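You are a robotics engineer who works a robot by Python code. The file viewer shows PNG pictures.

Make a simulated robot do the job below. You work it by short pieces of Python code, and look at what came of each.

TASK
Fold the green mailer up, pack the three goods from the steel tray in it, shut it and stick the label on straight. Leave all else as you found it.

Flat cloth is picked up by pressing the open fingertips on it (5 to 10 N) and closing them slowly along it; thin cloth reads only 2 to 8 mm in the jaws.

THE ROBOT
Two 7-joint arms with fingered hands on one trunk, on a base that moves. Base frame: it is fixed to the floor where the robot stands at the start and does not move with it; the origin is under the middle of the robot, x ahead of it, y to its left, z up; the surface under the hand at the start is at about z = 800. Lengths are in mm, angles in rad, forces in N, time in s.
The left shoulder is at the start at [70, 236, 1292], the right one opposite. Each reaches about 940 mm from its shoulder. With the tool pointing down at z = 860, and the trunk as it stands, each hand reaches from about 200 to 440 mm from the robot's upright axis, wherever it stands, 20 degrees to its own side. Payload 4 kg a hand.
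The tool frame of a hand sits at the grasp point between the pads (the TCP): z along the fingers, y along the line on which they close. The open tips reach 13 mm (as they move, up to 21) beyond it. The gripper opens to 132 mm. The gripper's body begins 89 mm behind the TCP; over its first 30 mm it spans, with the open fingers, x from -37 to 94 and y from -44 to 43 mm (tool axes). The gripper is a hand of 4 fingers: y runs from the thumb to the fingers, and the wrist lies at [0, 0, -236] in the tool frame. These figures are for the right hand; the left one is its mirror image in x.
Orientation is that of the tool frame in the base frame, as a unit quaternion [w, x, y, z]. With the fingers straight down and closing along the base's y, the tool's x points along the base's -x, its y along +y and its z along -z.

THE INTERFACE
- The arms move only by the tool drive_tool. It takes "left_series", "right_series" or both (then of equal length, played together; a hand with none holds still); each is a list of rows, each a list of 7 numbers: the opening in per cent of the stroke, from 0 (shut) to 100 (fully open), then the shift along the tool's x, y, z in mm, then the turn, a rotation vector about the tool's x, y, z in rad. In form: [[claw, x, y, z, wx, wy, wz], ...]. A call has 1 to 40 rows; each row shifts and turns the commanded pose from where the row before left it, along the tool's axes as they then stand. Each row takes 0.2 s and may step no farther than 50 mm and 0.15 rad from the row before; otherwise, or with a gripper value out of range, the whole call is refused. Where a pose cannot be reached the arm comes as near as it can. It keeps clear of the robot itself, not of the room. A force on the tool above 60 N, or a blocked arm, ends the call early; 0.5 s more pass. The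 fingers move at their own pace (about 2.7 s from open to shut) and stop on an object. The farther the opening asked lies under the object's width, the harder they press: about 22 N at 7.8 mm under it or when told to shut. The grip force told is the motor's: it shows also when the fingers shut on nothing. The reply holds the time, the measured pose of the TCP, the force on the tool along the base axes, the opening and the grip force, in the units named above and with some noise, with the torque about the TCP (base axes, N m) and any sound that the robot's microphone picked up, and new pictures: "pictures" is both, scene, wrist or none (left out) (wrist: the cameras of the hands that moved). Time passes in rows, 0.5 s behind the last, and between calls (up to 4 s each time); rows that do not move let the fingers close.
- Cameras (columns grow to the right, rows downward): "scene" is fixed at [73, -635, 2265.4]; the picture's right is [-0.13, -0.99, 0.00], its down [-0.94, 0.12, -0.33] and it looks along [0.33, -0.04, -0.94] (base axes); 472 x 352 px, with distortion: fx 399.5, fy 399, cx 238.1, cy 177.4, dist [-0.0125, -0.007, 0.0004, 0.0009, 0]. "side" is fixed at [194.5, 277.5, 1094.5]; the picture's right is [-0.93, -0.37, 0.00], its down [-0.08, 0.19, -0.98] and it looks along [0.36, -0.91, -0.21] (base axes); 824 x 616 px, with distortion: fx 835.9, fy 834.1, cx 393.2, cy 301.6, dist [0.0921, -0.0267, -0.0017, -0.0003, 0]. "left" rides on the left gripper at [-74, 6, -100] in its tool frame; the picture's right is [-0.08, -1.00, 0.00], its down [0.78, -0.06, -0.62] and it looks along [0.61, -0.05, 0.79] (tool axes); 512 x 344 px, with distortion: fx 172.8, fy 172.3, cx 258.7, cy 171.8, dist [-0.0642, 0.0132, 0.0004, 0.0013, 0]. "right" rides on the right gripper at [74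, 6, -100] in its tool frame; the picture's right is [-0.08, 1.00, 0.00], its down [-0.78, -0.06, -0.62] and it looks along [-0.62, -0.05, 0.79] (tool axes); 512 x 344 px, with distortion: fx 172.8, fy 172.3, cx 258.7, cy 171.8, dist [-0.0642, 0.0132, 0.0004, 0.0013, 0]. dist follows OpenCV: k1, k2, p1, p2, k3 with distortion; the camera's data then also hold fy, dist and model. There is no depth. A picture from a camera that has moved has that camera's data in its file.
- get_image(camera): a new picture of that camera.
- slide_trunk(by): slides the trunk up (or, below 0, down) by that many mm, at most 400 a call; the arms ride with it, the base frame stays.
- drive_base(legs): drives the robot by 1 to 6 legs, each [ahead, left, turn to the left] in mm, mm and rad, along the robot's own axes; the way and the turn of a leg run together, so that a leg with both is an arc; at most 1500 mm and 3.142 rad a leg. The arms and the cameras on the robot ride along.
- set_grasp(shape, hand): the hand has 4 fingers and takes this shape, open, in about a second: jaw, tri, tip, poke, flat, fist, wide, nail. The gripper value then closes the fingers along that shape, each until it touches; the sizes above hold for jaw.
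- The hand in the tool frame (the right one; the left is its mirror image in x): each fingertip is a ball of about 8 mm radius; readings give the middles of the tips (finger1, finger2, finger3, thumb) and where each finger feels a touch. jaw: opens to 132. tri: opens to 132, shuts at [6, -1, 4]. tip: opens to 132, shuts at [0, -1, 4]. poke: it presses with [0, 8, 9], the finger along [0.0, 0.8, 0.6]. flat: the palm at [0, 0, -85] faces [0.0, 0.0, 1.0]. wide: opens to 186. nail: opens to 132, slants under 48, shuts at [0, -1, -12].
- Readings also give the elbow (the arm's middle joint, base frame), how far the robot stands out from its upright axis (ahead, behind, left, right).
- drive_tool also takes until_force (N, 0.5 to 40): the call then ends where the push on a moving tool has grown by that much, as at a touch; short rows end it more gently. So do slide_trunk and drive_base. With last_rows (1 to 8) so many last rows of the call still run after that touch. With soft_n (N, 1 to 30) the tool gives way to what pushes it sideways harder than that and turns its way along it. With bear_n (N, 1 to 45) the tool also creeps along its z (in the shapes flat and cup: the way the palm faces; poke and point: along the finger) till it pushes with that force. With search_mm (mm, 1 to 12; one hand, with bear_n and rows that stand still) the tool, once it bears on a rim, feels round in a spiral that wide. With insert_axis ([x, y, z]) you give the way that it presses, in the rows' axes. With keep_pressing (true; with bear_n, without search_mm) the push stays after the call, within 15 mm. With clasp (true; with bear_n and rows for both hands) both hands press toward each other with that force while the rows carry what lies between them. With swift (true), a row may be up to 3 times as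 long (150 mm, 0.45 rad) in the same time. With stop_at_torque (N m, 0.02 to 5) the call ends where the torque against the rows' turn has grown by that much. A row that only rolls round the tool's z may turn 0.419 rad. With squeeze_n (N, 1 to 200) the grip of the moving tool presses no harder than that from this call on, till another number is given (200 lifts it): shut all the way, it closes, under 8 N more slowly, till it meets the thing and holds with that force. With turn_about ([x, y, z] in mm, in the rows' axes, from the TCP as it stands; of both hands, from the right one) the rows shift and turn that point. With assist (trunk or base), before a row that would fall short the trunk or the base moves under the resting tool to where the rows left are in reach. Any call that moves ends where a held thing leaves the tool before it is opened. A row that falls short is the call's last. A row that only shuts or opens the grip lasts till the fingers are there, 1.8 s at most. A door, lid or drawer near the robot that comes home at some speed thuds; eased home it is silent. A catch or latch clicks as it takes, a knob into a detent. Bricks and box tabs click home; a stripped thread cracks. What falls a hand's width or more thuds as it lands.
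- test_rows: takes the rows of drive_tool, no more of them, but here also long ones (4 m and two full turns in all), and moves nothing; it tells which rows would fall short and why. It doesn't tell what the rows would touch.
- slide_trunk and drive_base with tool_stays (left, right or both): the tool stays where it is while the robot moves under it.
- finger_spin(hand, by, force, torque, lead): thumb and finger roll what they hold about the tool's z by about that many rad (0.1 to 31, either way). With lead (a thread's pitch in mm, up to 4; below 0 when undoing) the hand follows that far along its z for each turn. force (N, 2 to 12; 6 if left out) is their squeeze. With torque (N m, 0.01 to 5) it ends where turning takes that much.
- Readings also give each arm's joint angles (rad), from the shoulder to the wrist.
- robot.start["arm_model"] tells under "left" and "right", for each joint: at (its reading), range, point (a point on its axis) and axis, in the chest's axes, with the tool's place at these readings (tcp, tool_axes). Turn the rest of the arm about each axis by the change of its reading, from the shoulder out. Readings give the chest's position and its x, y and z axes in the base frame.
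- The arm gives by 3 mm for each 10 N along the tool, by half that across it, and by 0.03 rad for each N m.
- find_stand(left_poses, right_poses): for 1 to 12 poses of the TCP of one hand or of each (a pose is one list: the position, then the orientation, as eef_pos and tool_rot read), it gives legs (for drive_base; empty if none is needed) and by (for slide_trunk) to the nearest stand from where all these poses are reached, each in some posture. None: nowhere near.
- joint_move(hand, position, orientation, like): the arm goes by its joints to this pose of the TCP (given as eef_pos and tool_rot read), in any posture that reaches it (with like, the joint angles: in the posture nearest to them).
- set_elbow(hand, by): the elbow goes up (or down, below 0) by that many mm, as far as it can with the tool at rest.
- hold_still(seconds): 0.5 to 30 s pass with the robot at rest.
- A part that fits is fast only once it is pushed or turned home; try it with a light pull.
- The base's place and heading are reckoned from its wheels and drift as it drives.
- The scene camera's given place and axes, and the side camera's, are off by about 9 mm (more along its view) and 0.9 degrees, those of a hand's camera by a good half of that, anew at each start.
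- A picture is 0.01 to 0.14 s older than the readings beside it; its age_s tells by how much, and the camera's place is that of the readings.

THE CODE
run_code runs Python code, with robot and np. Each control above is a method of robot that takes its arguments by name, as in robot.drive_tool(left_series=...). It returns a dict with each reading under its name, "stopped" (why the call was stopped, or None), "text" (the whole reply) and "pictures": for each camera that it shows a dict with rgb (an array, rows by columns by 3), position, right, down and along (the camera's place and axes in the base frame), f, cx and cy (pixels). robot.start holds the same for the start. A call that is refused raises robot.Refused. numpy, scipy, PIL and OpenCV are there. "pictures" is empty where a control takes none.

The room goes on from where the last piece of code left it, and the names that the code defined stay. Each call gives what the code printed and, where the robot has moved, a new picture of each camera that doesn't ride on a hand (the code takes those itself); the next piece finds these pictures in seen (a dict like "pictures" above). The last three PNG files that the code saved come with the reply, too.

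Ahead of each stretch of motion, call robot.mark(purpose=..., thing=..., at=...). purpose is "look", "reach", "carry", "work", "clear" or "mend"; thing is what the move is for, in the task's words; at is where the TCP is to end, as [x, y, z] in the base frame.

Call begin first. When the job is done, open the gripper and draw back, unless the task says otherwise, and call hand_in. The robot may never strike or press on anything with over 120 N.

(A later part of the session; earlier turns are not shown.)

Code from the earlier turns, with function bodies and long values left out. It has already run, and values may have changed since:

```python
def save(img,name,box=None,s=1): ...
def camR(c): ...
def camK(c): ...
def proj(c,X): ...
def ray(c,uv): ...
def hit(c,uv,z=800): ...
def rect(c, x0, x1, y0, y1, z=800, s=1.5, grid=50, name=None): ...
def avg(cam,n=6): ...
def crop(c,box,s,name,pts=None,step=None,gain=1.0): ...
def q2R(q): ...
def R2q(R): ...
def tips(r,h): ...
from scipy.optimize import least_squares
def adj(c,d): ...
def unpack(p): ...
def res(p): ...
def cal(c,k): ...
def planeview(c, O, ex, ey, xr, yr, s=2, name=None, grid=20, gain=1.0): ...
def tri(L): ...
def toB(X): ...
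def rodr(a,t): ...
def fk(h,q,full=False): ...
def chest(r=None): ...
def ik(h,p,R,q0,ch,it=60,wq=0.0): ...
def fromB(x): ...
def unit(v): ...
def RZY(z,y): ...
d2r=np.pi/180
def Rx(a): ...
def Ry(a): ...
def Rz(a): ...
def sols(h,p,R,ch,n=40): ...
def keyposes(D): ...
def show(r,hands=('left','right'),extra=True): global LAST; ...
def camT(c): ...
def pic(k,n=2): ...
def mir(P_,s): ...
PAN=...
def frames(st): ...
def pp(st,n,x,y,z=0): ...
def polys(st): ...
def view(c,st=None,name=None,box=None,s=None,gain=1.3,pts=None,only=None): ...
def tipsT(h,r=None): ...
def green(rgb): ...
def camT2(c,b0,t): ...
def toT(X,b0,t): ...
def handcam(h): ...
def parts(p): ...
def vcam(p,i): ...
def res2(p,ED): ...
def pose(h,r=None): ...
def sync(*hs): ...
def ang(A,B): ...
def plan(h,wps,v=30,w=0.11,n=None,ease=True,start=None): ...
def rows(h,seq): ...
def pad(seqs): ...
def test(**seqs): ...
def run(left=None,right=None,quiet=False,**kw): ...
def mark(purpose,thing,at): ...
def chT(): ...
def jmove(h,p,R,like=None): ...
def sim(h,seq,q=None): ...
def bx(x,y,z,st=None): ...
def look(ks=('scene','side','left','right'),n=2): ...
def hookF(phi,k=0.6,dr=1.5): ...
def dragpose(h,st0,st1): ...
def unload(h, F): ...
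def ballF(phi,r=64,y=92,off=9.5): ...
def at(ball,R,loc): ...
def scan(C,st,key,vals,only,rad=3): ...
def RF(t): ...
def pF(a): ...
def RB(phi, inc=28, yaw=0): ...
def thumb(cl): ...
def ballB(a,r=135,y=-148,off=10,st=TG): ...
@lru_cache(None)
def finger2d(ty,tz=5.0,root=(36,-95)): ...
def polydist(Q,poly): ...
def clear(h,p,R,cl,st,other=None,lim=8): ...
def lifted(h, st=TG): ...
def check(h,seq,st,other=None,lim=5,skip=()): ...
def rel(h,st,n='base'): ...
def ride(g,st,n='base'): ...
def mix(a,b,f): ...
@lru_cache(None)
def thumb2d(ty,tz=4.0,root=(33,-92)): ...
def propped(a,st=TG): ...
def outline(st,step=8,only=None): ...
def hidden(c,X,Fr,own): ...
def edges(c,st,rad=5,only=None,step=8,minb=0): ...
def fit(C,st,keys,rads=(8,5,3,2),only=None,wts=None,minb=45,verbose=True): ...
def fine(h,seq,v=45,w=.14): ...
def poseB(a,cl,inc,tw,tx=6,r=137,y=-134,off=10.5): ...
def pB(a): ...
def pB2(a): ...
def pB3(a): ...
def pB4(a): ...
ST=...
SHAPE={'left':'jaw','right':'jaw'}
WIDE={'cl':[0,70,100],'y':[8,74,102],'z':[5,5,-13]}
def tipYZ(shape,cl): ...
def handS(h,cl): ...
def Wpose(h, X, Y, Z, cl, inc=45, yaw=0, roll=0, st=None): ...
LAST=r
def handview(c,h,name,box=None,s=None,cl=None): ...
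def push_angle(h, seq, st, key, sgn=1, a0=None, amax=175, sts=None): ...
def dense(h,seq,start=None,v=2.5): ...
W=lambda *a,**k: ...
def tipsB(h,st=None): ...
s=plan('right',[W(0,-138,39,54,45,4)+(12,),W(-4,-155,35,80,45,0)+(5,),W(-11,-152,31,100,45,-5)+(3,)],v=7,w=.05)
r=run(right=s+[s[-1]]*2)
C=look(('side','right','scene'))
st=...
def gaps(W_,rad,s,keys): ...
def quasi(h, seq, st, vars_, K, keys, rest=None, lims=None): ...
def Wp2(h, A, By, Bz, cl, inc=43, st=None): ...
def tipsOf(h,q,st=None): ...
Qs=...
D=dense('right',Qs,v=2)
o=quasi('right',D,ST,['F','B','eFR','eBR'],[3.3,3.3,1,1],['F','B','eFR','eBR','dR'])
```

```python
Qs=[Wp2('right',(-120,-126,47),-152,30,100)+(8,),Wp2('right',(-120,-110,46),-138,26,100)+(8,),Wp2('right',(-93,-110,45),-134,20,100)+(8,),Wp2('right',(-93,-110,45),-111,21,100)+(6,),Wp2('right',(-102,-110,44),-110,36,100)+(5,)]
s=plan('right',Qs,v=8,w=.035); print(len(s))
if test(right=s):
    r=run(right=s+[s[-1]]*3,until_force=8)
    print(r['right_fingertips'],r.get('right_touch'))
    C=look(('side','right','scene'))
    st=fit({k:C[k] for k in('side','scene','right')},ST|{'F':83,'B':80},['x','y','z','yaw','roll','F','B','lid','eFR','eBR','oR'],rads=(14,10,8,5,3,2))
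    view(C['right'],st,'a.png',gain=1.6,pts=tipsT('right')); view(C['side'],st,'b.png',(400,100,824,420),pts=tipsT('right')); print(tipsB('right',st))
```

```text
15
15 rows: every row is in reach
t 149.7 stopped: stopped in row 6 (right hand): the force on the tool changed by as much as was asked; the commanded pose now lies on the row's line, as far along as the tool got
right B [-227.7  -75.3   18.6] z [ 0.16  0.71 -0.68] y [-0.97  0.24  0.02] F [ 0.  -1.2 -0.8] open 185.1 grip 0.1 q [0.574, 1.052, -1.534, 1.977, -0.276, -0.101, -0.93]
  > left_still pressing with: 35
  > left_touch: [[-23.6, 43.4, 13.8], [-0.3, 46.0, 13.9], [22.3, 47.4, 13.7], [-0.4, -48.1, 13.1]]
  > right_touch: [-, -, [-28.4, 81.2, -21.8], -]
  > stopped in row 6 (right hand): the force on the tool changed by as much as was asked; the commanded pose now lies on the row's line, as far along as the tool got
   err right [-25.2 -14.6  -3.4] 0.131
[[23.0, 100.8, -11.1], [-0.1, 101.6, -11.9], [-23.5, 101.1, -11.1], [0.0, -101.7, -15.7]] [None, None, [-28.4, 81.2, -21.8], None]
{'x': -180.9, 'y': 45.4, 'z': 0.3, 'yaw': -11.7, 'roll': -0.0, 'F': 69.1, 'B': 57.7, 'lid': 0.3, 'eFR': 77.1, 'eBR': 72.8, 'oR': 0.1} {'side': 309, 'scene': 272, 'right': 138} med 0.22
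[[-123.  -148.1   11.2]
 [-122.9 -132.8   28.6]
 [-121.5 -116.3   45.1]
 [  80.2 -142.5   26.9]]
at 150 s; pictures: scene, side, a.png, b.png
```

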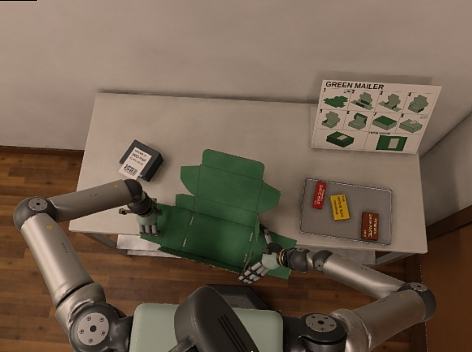

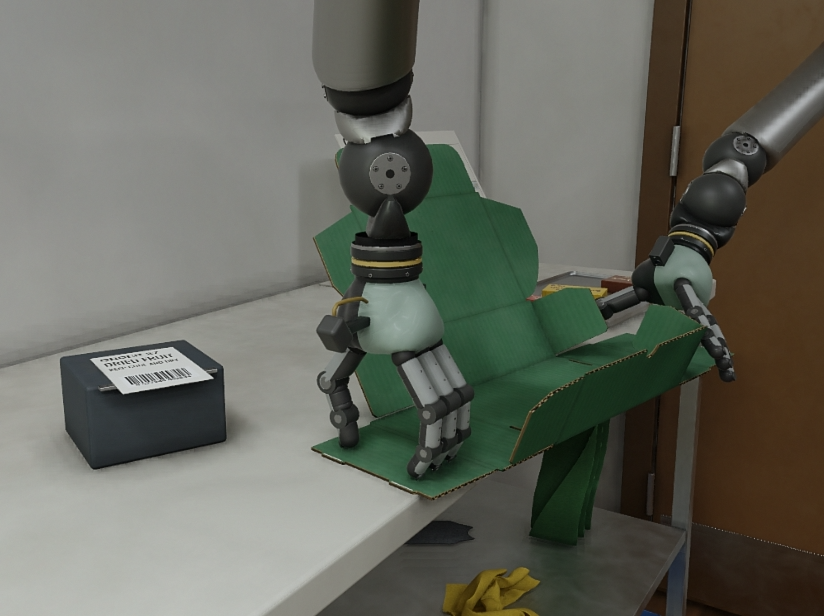

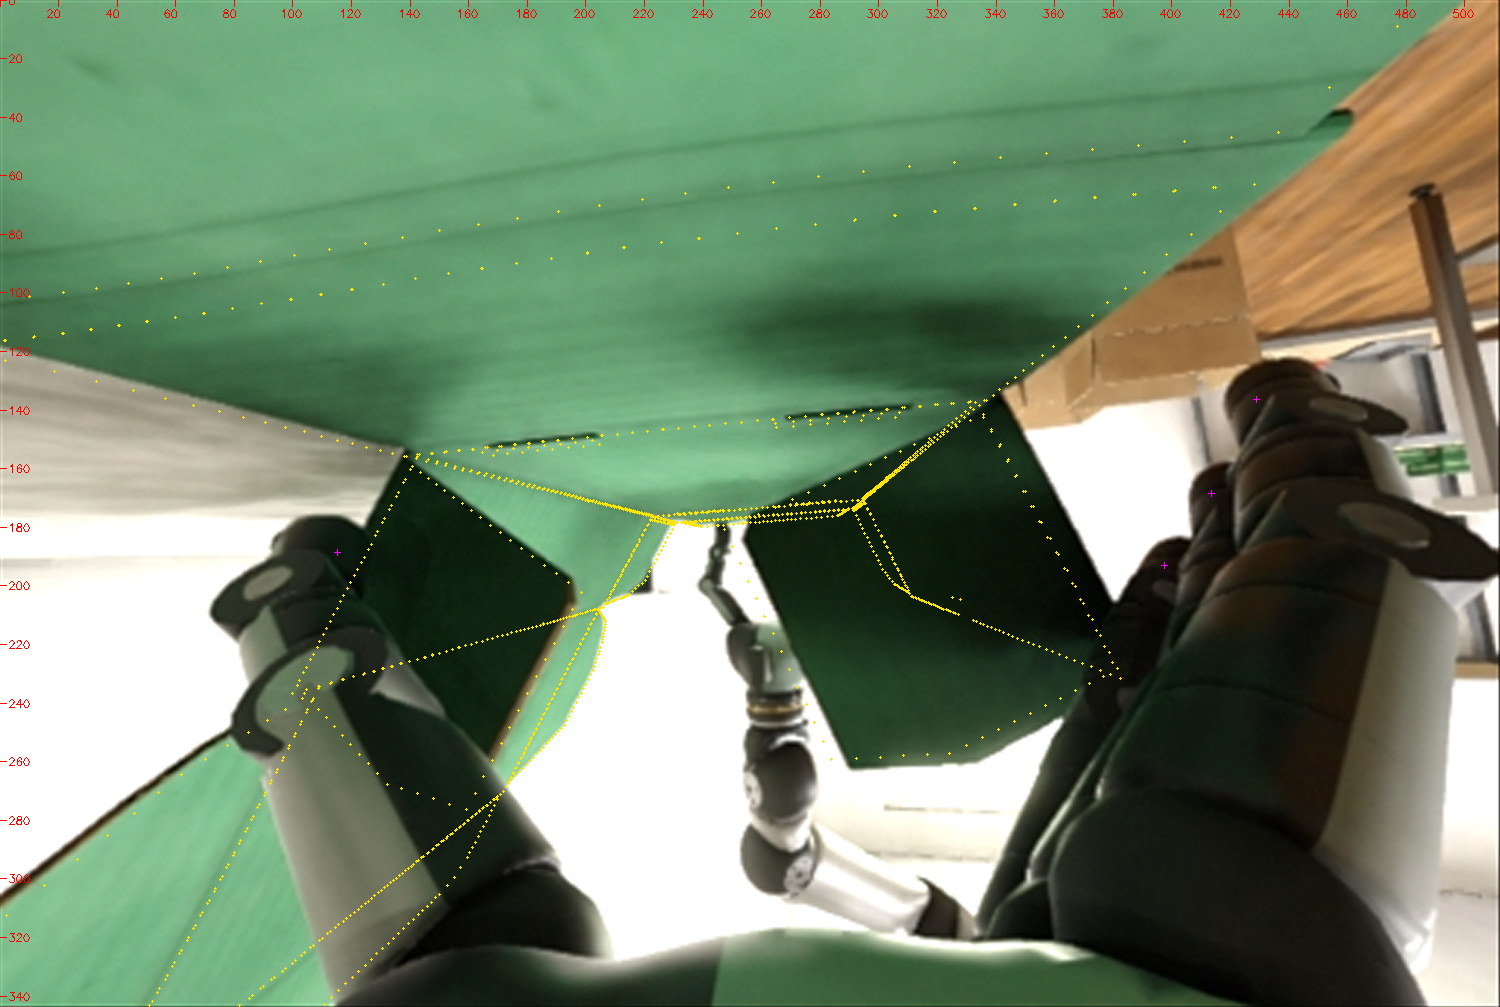

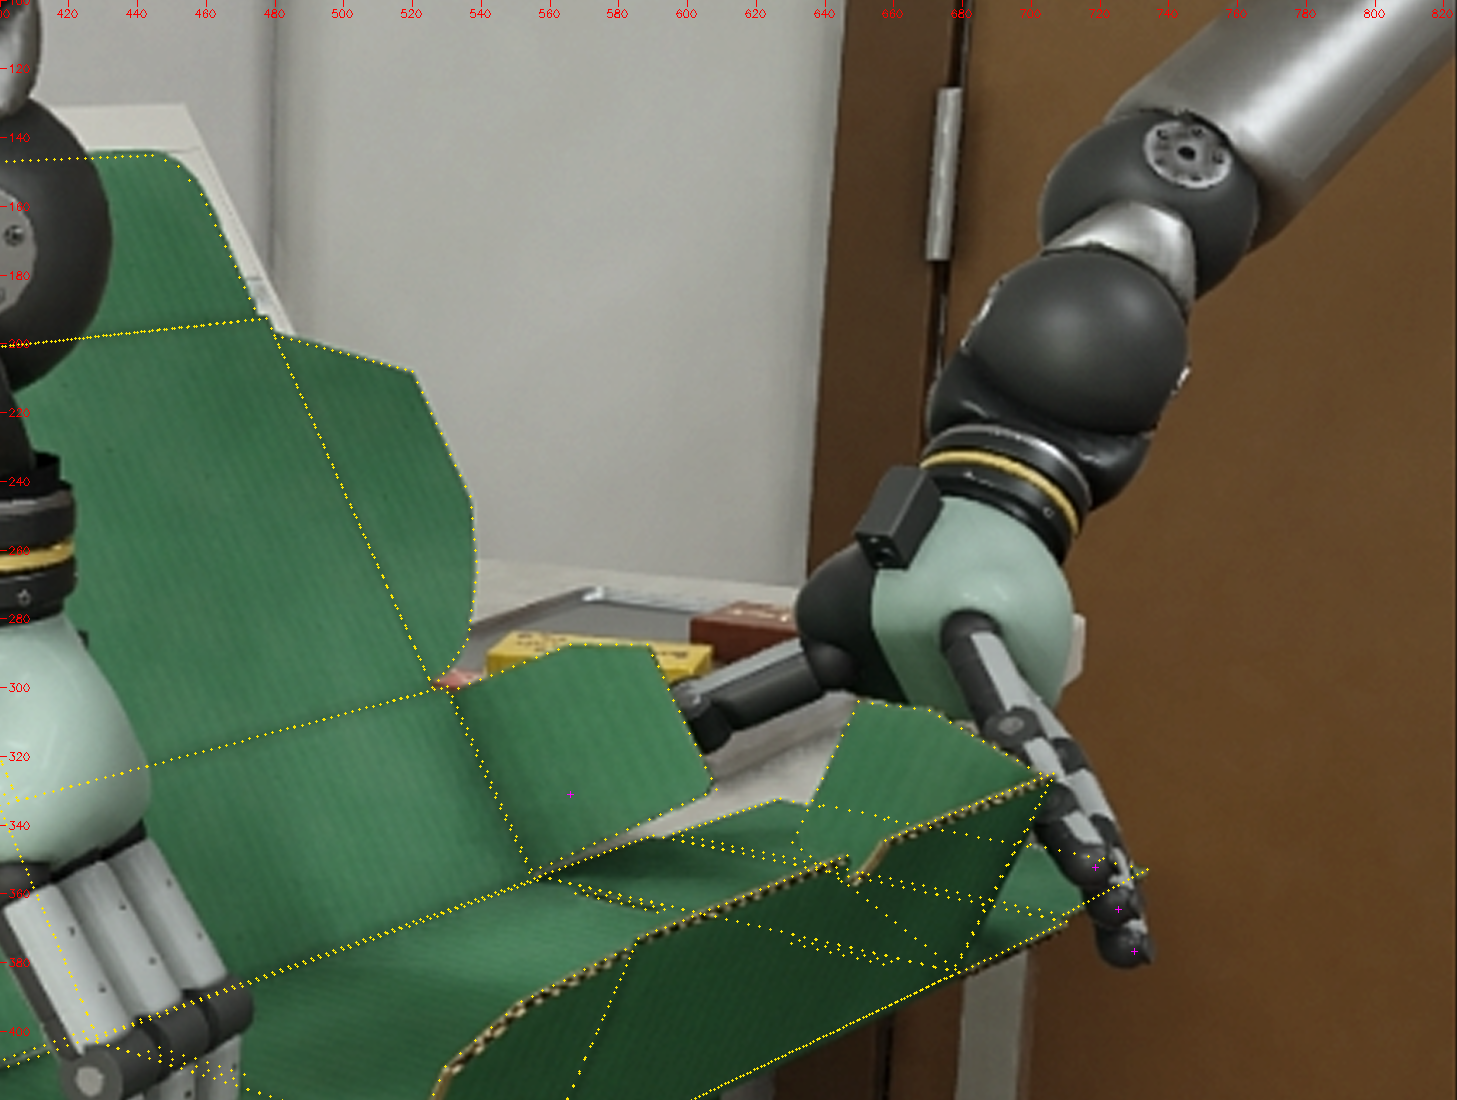

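```python
ST.update({k:st[k] for k in('x','y','yaw','F','B','eFR','eBR')})
def touchP(h,i,st,n):
    p,R=pose(h); Rn,t=frames(st)[n]; return (Rn.T@(p+R@np.array(LAST[h+'_touch'][i])-t)).round(1)
print('in F',touchP('right',2,ST,'F'),'in base',touchP('right',2,ST,'base'))
def linkpts(ty,tz,thumb_,wide):
    J=(thumb2d if thumb_ else finger2d)(float(ty),float(tz)).copy()
    if wide and ty>76:
        a=min(1,(ty-76)/25); L=np.r_[0,np.cumsum(np.linalg.norm(np.diff(J,axis=0),axis=1))]
        J=(1-a)*J+a*(J[0]+np.outer(L/L[-1],J[3]-J[0]))
    return J
def handS(h,cl):
    S_=[]; sx=1 if h=='right' else -1; cl=round(cl); fy,fz=tipYZ(SHAPE[h],cl); wd=SHAPE[h]=='wide'
    for nm,x,sg,ty,tz,r0 in(('f1',23*sx,1,fy,fz,8),('f2',0,1,fy,fz,8),('f3',-23*sx,1,fy,fz,8),('th',0,-1,fy+(1 if wd else 2),fz-(1+max(0,cl-70)/10 if wd else 1),9)):
        J=linkpts(ty,tz,sg<0,wd); S_.append((nm+'tip',(x,sg*J[3,0],J[3,1]),r0))
        for i,n in((2,4),(1,5),(0,6)):
            for t in np.arange(n)/n: q=J[i]+(J[i+1]-J[i])*t; S_.append((nm+'dmp'[2-i],(x,sg*q[0],q[1]),10.5 if (i<2 or t==0) else 9))
    for x in(-20,0,20):
        for y in(-26,0,26):
            for z in(-104,-124): S_.append(('palm',(x,y,z),19))
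    S_+=[('wrist',(0,0,-150),38),('wrist',(0,0,-180),36),('j6',(0,0,-236),48),('cam',(79*sx,6,-103),19),('cam',(52*sx,6,-105),8),('box',(-42*sx,0,-105),13),('box',(-42*sx,0,-122),13)]
    return [s[0] for s in S_],np.array([s[1] for s in S_],float),np.array([s[2] for s in S_],float)
WIDE.update(z=[5,5,4,-2,-11.5])
print(clear('right',*pose('right'),100,ST,lim=6))
handview(C['right'],'right','a.png'); handview(C['side'],'right','b.png',(560,230,780,400)); handview(C['scene'],'right','c.png',(230,205,310,295))
```

```text
in F [-139.9 -121.4   -2.2] in base [-101.5 -121.4   55.9]
{'f3d-F': 1.5, 'f3m-F': 3.3, 'f3d-eFR': 1.5, 'f3m-eFR': 3.3}
at 150 s; pictures: a.png, b.png, c.png
```

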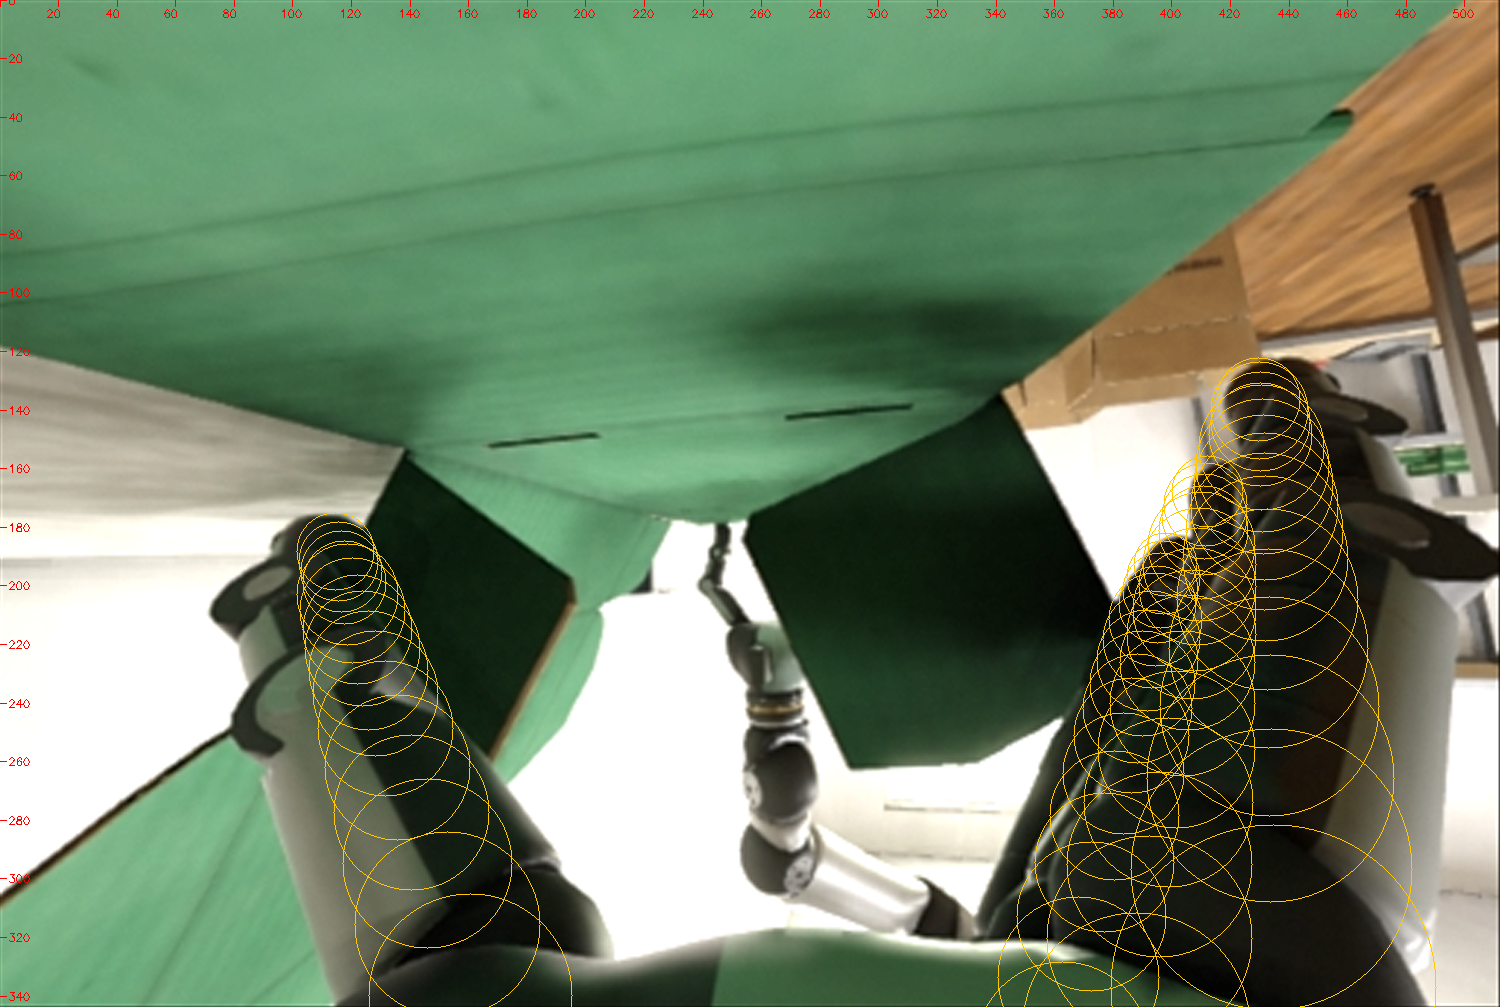

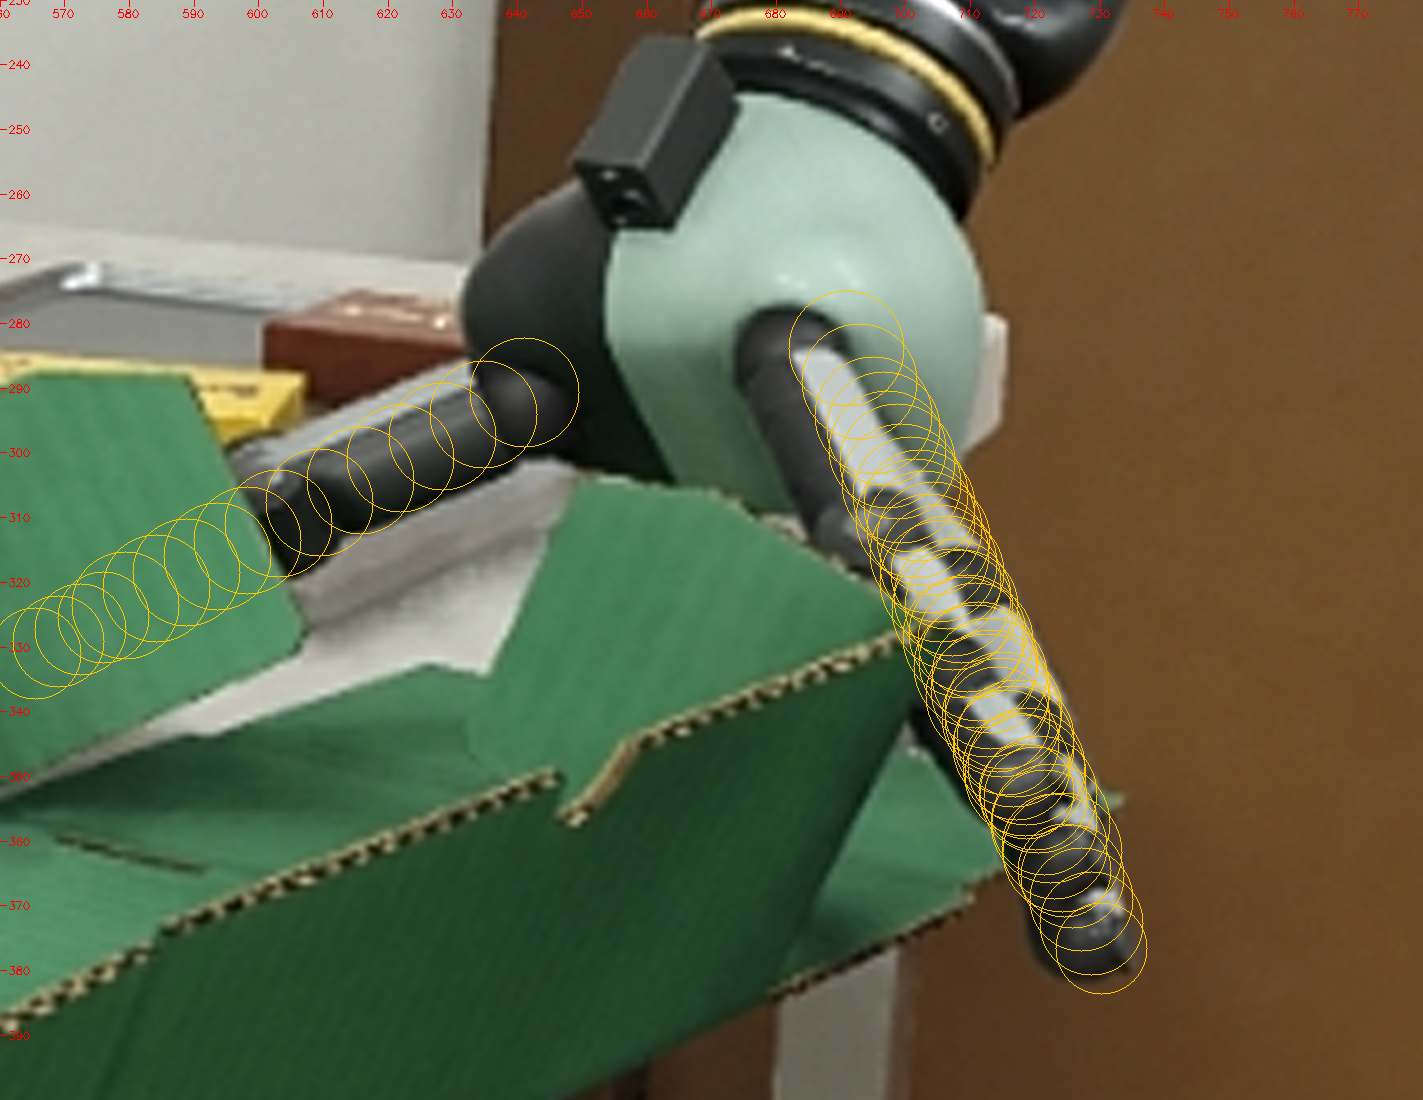

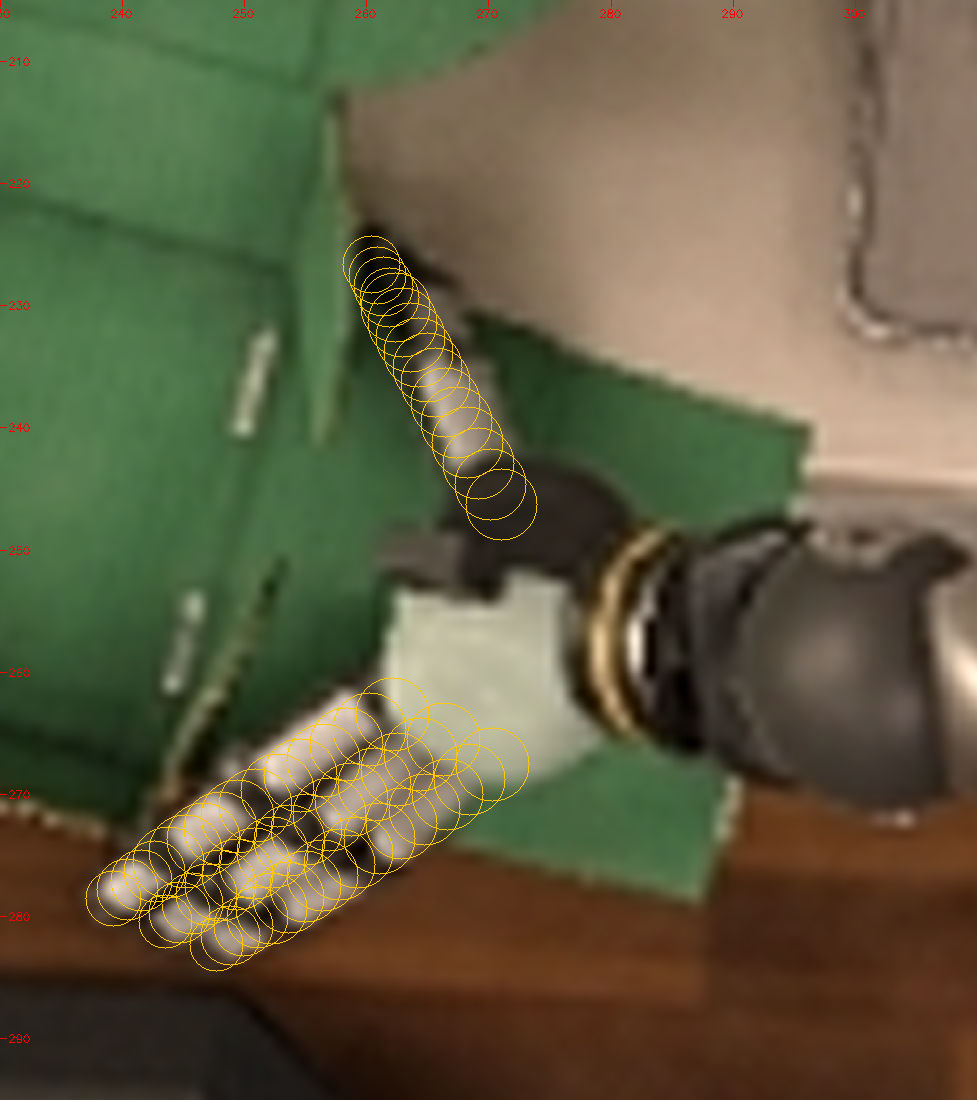

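```python
CF=np.array([-28,88.5,-13.5]); CT=np.array([-4,-90,-21.])
def Wc(A,By,Bz,cl=100,inc=43,a=CF,b=CT,st=None):
    st=st or ST; L=np.linalg.norm(a-b); A=np.array(A,float)
    B=np.array([A[0]+np.sqrt(L*L-(By-A[1])**2-(Bz-A[2])**2),By,Bz])
    def fr(u,z): u=unit(u); z=unit(z-u*(z@u)); return np.c_[u,z,np.cross(u,z)]
    Rl=fr(B-A,np.array([0,np.cos(inc*d2r),-np.sin(inc*d2r)]))@fr(b-a,np.array([0,0,1.])).T
    R_,t_=frames(st)['base']; return (R_@(A-Rl@a)+t_,R_@Rl,cl)
def edge(a,h,s): return (s*(78.5+h*np.cos(a*d2r)+np.sin(a*d2r)),-121,-1+h*np.sin(a*d2r)-np.cos(a*d2r))
Qs=[Wc(np.array(edge(68,54,-1))+[0,-1,0],-146,33),Wc(edge(80,54,-1),-145,29),Wc(edge(91,54,-1),-141,25),Wc(edge(91,54,-1),-121,25)]
for q in Qs: print(tipsOf('right',q),clear('right',*q,ST,lim=6))
s=plan('right',Qs,v=6,w=.03); print(len(s))
if test(right=s):
    r=run(right=s+[s[-1]]*3,until_force=8)
    print(r['right_fingertips'],r.get('right_touch'),r['right_mean force'] if 'right_mean force' in r else '')
    C=look(('side','right','scene'))
    st=fit({k:C[k] for k in('side','scene','right')},ST|{'F':90,'B':59},['x','y','z','yaw','roll','F','B','lid','eFR','eBR','oR'],rads=(14,10,8,5,3,2))
    view(C['right'],st,'a.png',gain=1.6,pts=tipsT('right')); view(C['side'],st,'b.png',(400,100,824,420),pts=tipsT('right')); print(tipsB('right',st))
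```

```text
{'f1tip': [-113.0, -155.0, 10.0], 'f2tip': [-113.0, -139.0, 27.0], 'f3tip': [-112.0, -124.0, 44.0], 'thtip': [90.0, -145.0, 26.0], 'cam': [-19.0, -244.0, 51.0]} {'f3d-F': 3.3, 'f3d-eFR': 3.3}
{'f1tip': [-104.0, -154.0, 14.0], 'f2tip': [-103.0, -138.0, 31.0], 'f3tip': [-102.0, -123.0, 48.0], 'thtip': [100.0, -144.0, 22.0], 'cam': [-8.0, -244.0, 50.0]} {'f3tip-F': -3.3, 'f3d-F': -3.1, 'f3tip-eFR': -3.3, 'f3d-eFR': -3.2, 'f3m-eFR': 4.3}
{'f1tip': [-94.0, -154.0, 15.0], 'f2tip': [-93.0, -139.0, 32.0], 'f3tip': [-91.0, -123.0, 49.0], 'thtip': [110.0, -140.0, 17.0], 'cam': [5.0, -242.0, 48.0]} {'f3tip-F': -1.9, 'f3d-F': 2.3, 'f3tip-eFR': -6.4, 'f3d-eFR': -5.3, 'f3m-eFR': 1.9}
{'f1tip': [-90.0, -155.0, 15.0], 'f2tip': [-91.0, -140.0, 32.0], 'f3tip': [-91.0, -124.0, 49.0], 'thtip': [111.0, -118.0, 17.0], 'cam': [18.0, -232.0, 47.0]} {'f3tip-F': -0.9, 'f3d-F': 3.3, 'thd-B': 0.1, 'thm-B': 4.1, 'f3tip-eFR': -5.1, 'f3d-eFR': -4.5, 'f3m-eFR': 0.9, 'thd-eBR': 0.1, 'thm-eBR': 2.5}
11
11 rows: every row is in reach
t 153.3 stopped: None
right B [-196.3  -72.6   14.1] z [ 0.01  0.75 -0.66] y [-0.99  0.09  0.08] F [-0.8 -1.9  0.4] open 185.1 grip 0.1 q [0.696, 0.962, -1.518, 1.799, -0.48, 0.119, -0.932]
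  > left_still pressing with: 35
  > left_touch: [[-24.5, 42.7, 13.2], [-0.6, 46.0, 13.7], [23.1, 48.0, 14.4], [-0.9, -48.0, 12.8]]
   err right [ 1.5  0.1 -1.6] 0.003
[[23.0, 100.8, -11.1], [-0.1, 101.6, -11.9], [-22.9, 107.4, -17.8], [0.0, -101.7, -15.7]] None [-1.09, -1.7, 0.41]
{'x': -179.6, 'y': 44.5, 'z': 0.1, 'yaw': -11.6, 'roll': -0.1, 'F': 81.2, 'B': 58.2, 'lid': -0.1, 'eFR': 74.9, 'eBR': 71.9, 'oR': 0.1} {'side': 317, 'scene': 271, 'right': 140} med 0.26
[[ -90.5 -153.5   12.3]
 [ -91.6 -138.7   30.1]
 [ -96.9 -128.6   51.5]
 [ 110.2 -117.8   15.8]]
at 153 s; pictures: scene, side, a.png, b.png
```

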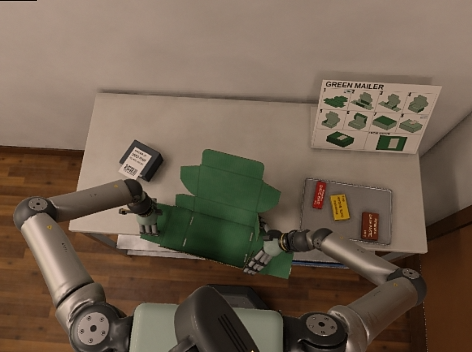

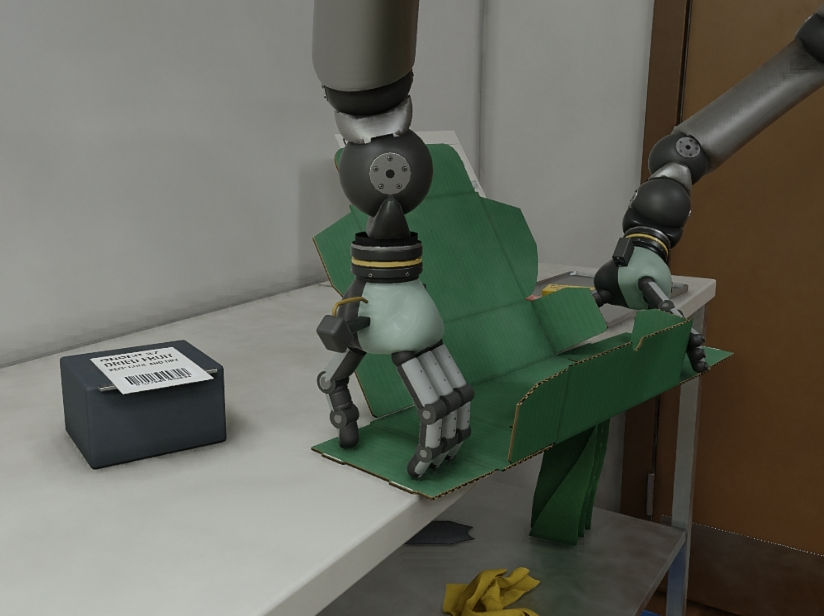

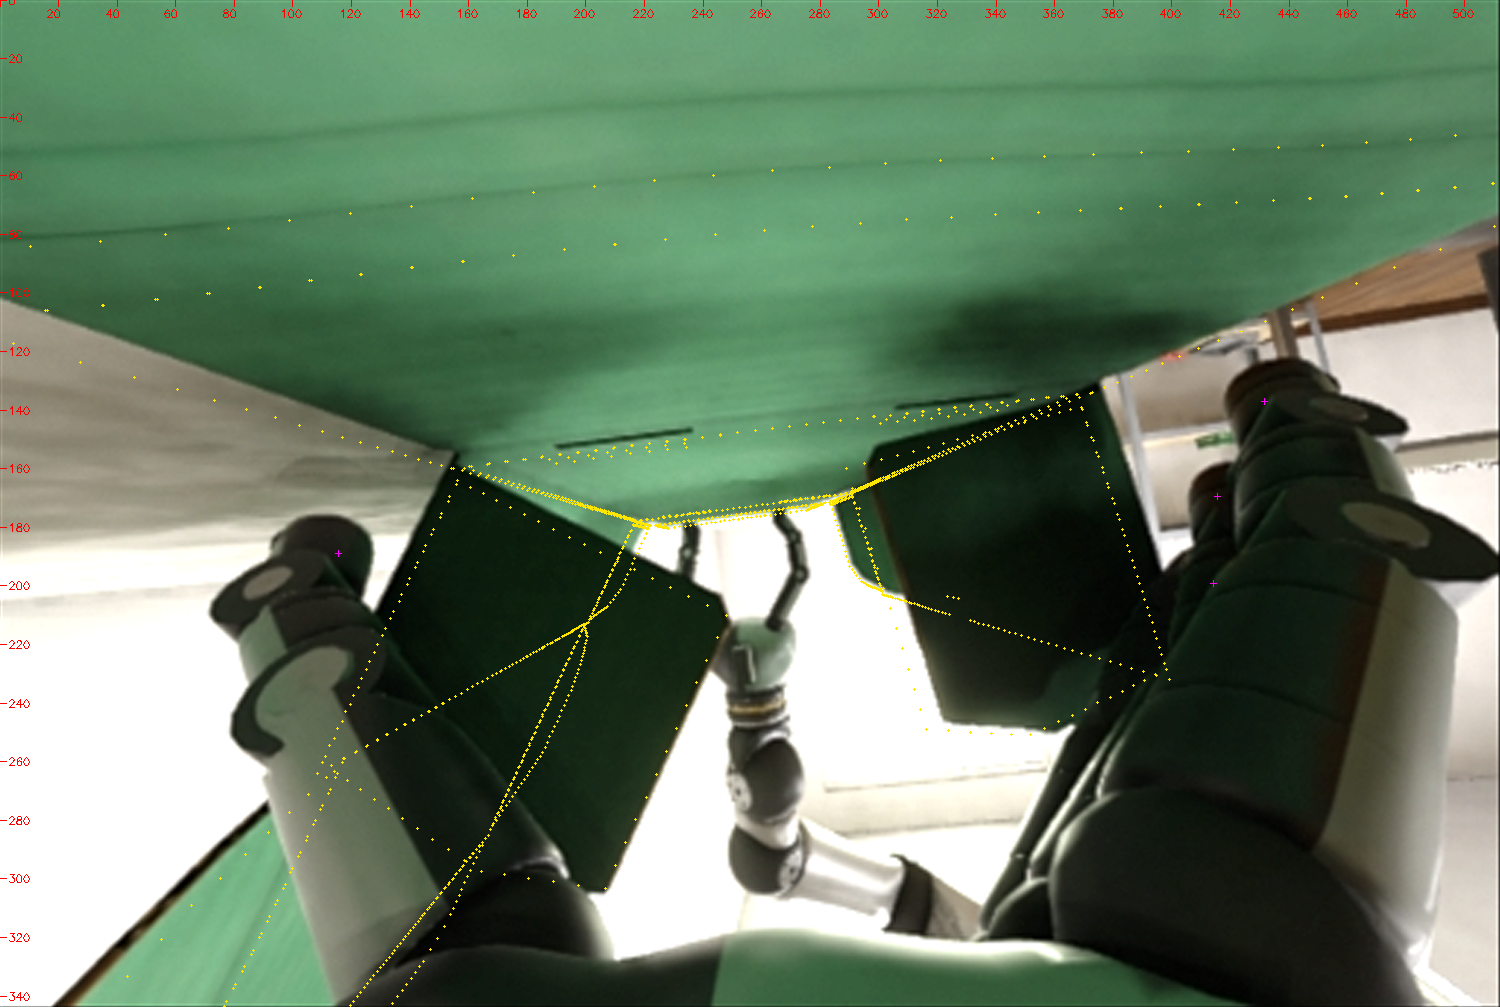

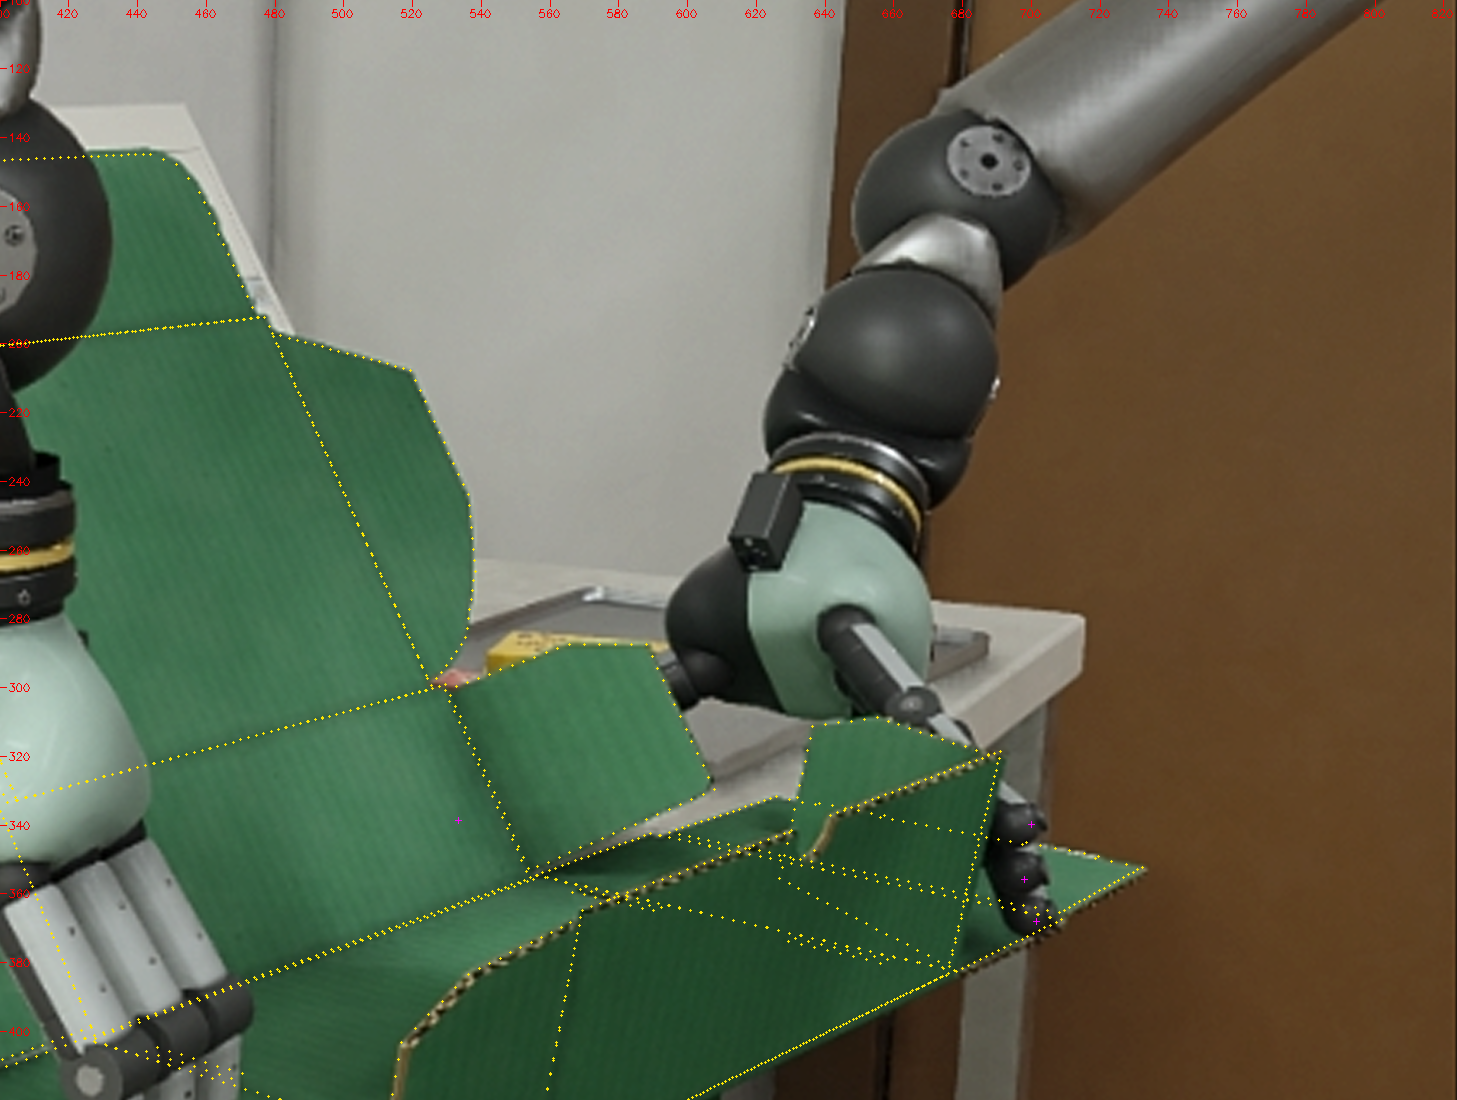

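```python
ST.update({k:st[k] for k in('x','y','yaw','F','B','eFR','eBR')})
CF2=np.array([-28.3,84,-18.5])
def Wt(B,Ay,Az,cl=100,inc=42,a=CF2,b=CT):
    L=np.linalg.norm(a-b); return Wc((B[0]-np.sqrt(L*L-(B[1]-Ay)**2-(B[2]-Az)**2),Ay,Az),B[1],B[2],cl,inc,a,b)
p,R=pose('right'); R_,t_=frames(ST)['base']; print('now',((p+R@CT-t_)@R_).round(1),((p+R@CF2-t_)@R_).round(1))
Qs=[Wt(np.array(edge(72,30,1))+[0,1.5,0],-126,52),Wt(np.array(edge(88,30,1))+[0,1.5,0],-125,52),Wt(np.array(edge(89,30,1))+[-1,1.5,0],-121,51)]
for q in Qs: print(tipsOf('right',q))
s=plan('right',Qs,v=4,w=.03); print(len(s))
r=run(right=s+[s[-1]]*3,until_force=10)
print(r['right_fingertips'],r.get('right_touch'),r.get('right_mean force'))
C=look(('side','right','scene'))
st=fit({k:C[k] for k in('side','scene','right')},ST|{'F':75,'B':80},['x','y','z','yaw','roll','F','B','lid','eFR','eBR','oR'],rads=(18,14,10,8,5,3,2))
view(C['right'],st,'a.png',gain=1.6,pts=tipsT('right')); view(C['side'],st,'b.png',(400,100,824,420),pts=tipsT('right')); print(tipsB('right',st))
```

```text
now [  99.3 -120.3   23.6] [ -73.7 -122.6   54.4]
{'f1tip': [-100.0, -157.0, 10.0], 'f2tip': [-101.0, -142.0, 27.0], 'f3tip': [-103.0, -127.0, 44.0], 'thtip': [100.0, -116.0, 20.0], 'cam': [8.0, -232.0, 44.0]}
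{'f1tip': [-108.0, -156.0, 9.0], 'f2tip': [-110.0, -141.0, 27.0], 'f3tip': [-111.0, -126.0, 44.0], 'thtip': [92.0, -116.0, 22.0], 'cam': [-1.0, -231.0, 45.0]}
{'f1tip': [-110.0, -151.0, 8.0], 'f2tip': [-111.0, -136.0, 26.0], 'f3tip': [-113.0, -121.0, 43.0], 'thtip': [91.0, -117.0, 22.0], 'cam': [-5.0, -230.0, 45.0]}
7
t 155.7 stopped: None
right B [-215.1  -67.2   14.9] z [ 0.05  0.74 -0.67] y [-0.99  0.1   0.04] F [ 1.  -1.4  0.2] open 185.1 grip 0.1 q [0.648, 0.99, -1.527, 1.868, -0.408, 0.044, -0.974]
  > left_still pressing with: 35
  > left_touch: [[-23.6, 42.9, 14.0], [0.4, 45.7, 13.7], [23.3, 48.3, 14.8], [-1.1, -48.0, 13.4]]
  > right_touch: [-, -, -, [-3.9, -93.4, -19.2]]
   err right [ 0.2 -0.2 -0. ] 0.015
[[23.0, 100.8, -11.1], [-0.1, 101.6, -11.9], [-23.5, 100.9, -9.8], [0.1, -103.5, -17.4]] [None, None, None, [-3.9, -93.4, -19.2]] [0.77, -1.55, 0.16]
{'x': -180.4, 'y': 45.0, 'z': 0.0, 'yaw': -11.7, 'roll': -0.0, 'F': 80.5, 'B': 79.0, 'lid': 0.6, 'eFR': 75.0, 'eBR': 71.7, 'oR': -0.1} {'side': 288, 'scene': 278, 'right': 54} med 0.3
[[-109.2 -151.1    9. ]
 [-110.9 -136.4   26.8]
 [-111.4 -119.2   42.8]
 [  93.5 -118.9   22.4]]
at 156 s; pictures: scene, side, a.png, b.png
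```

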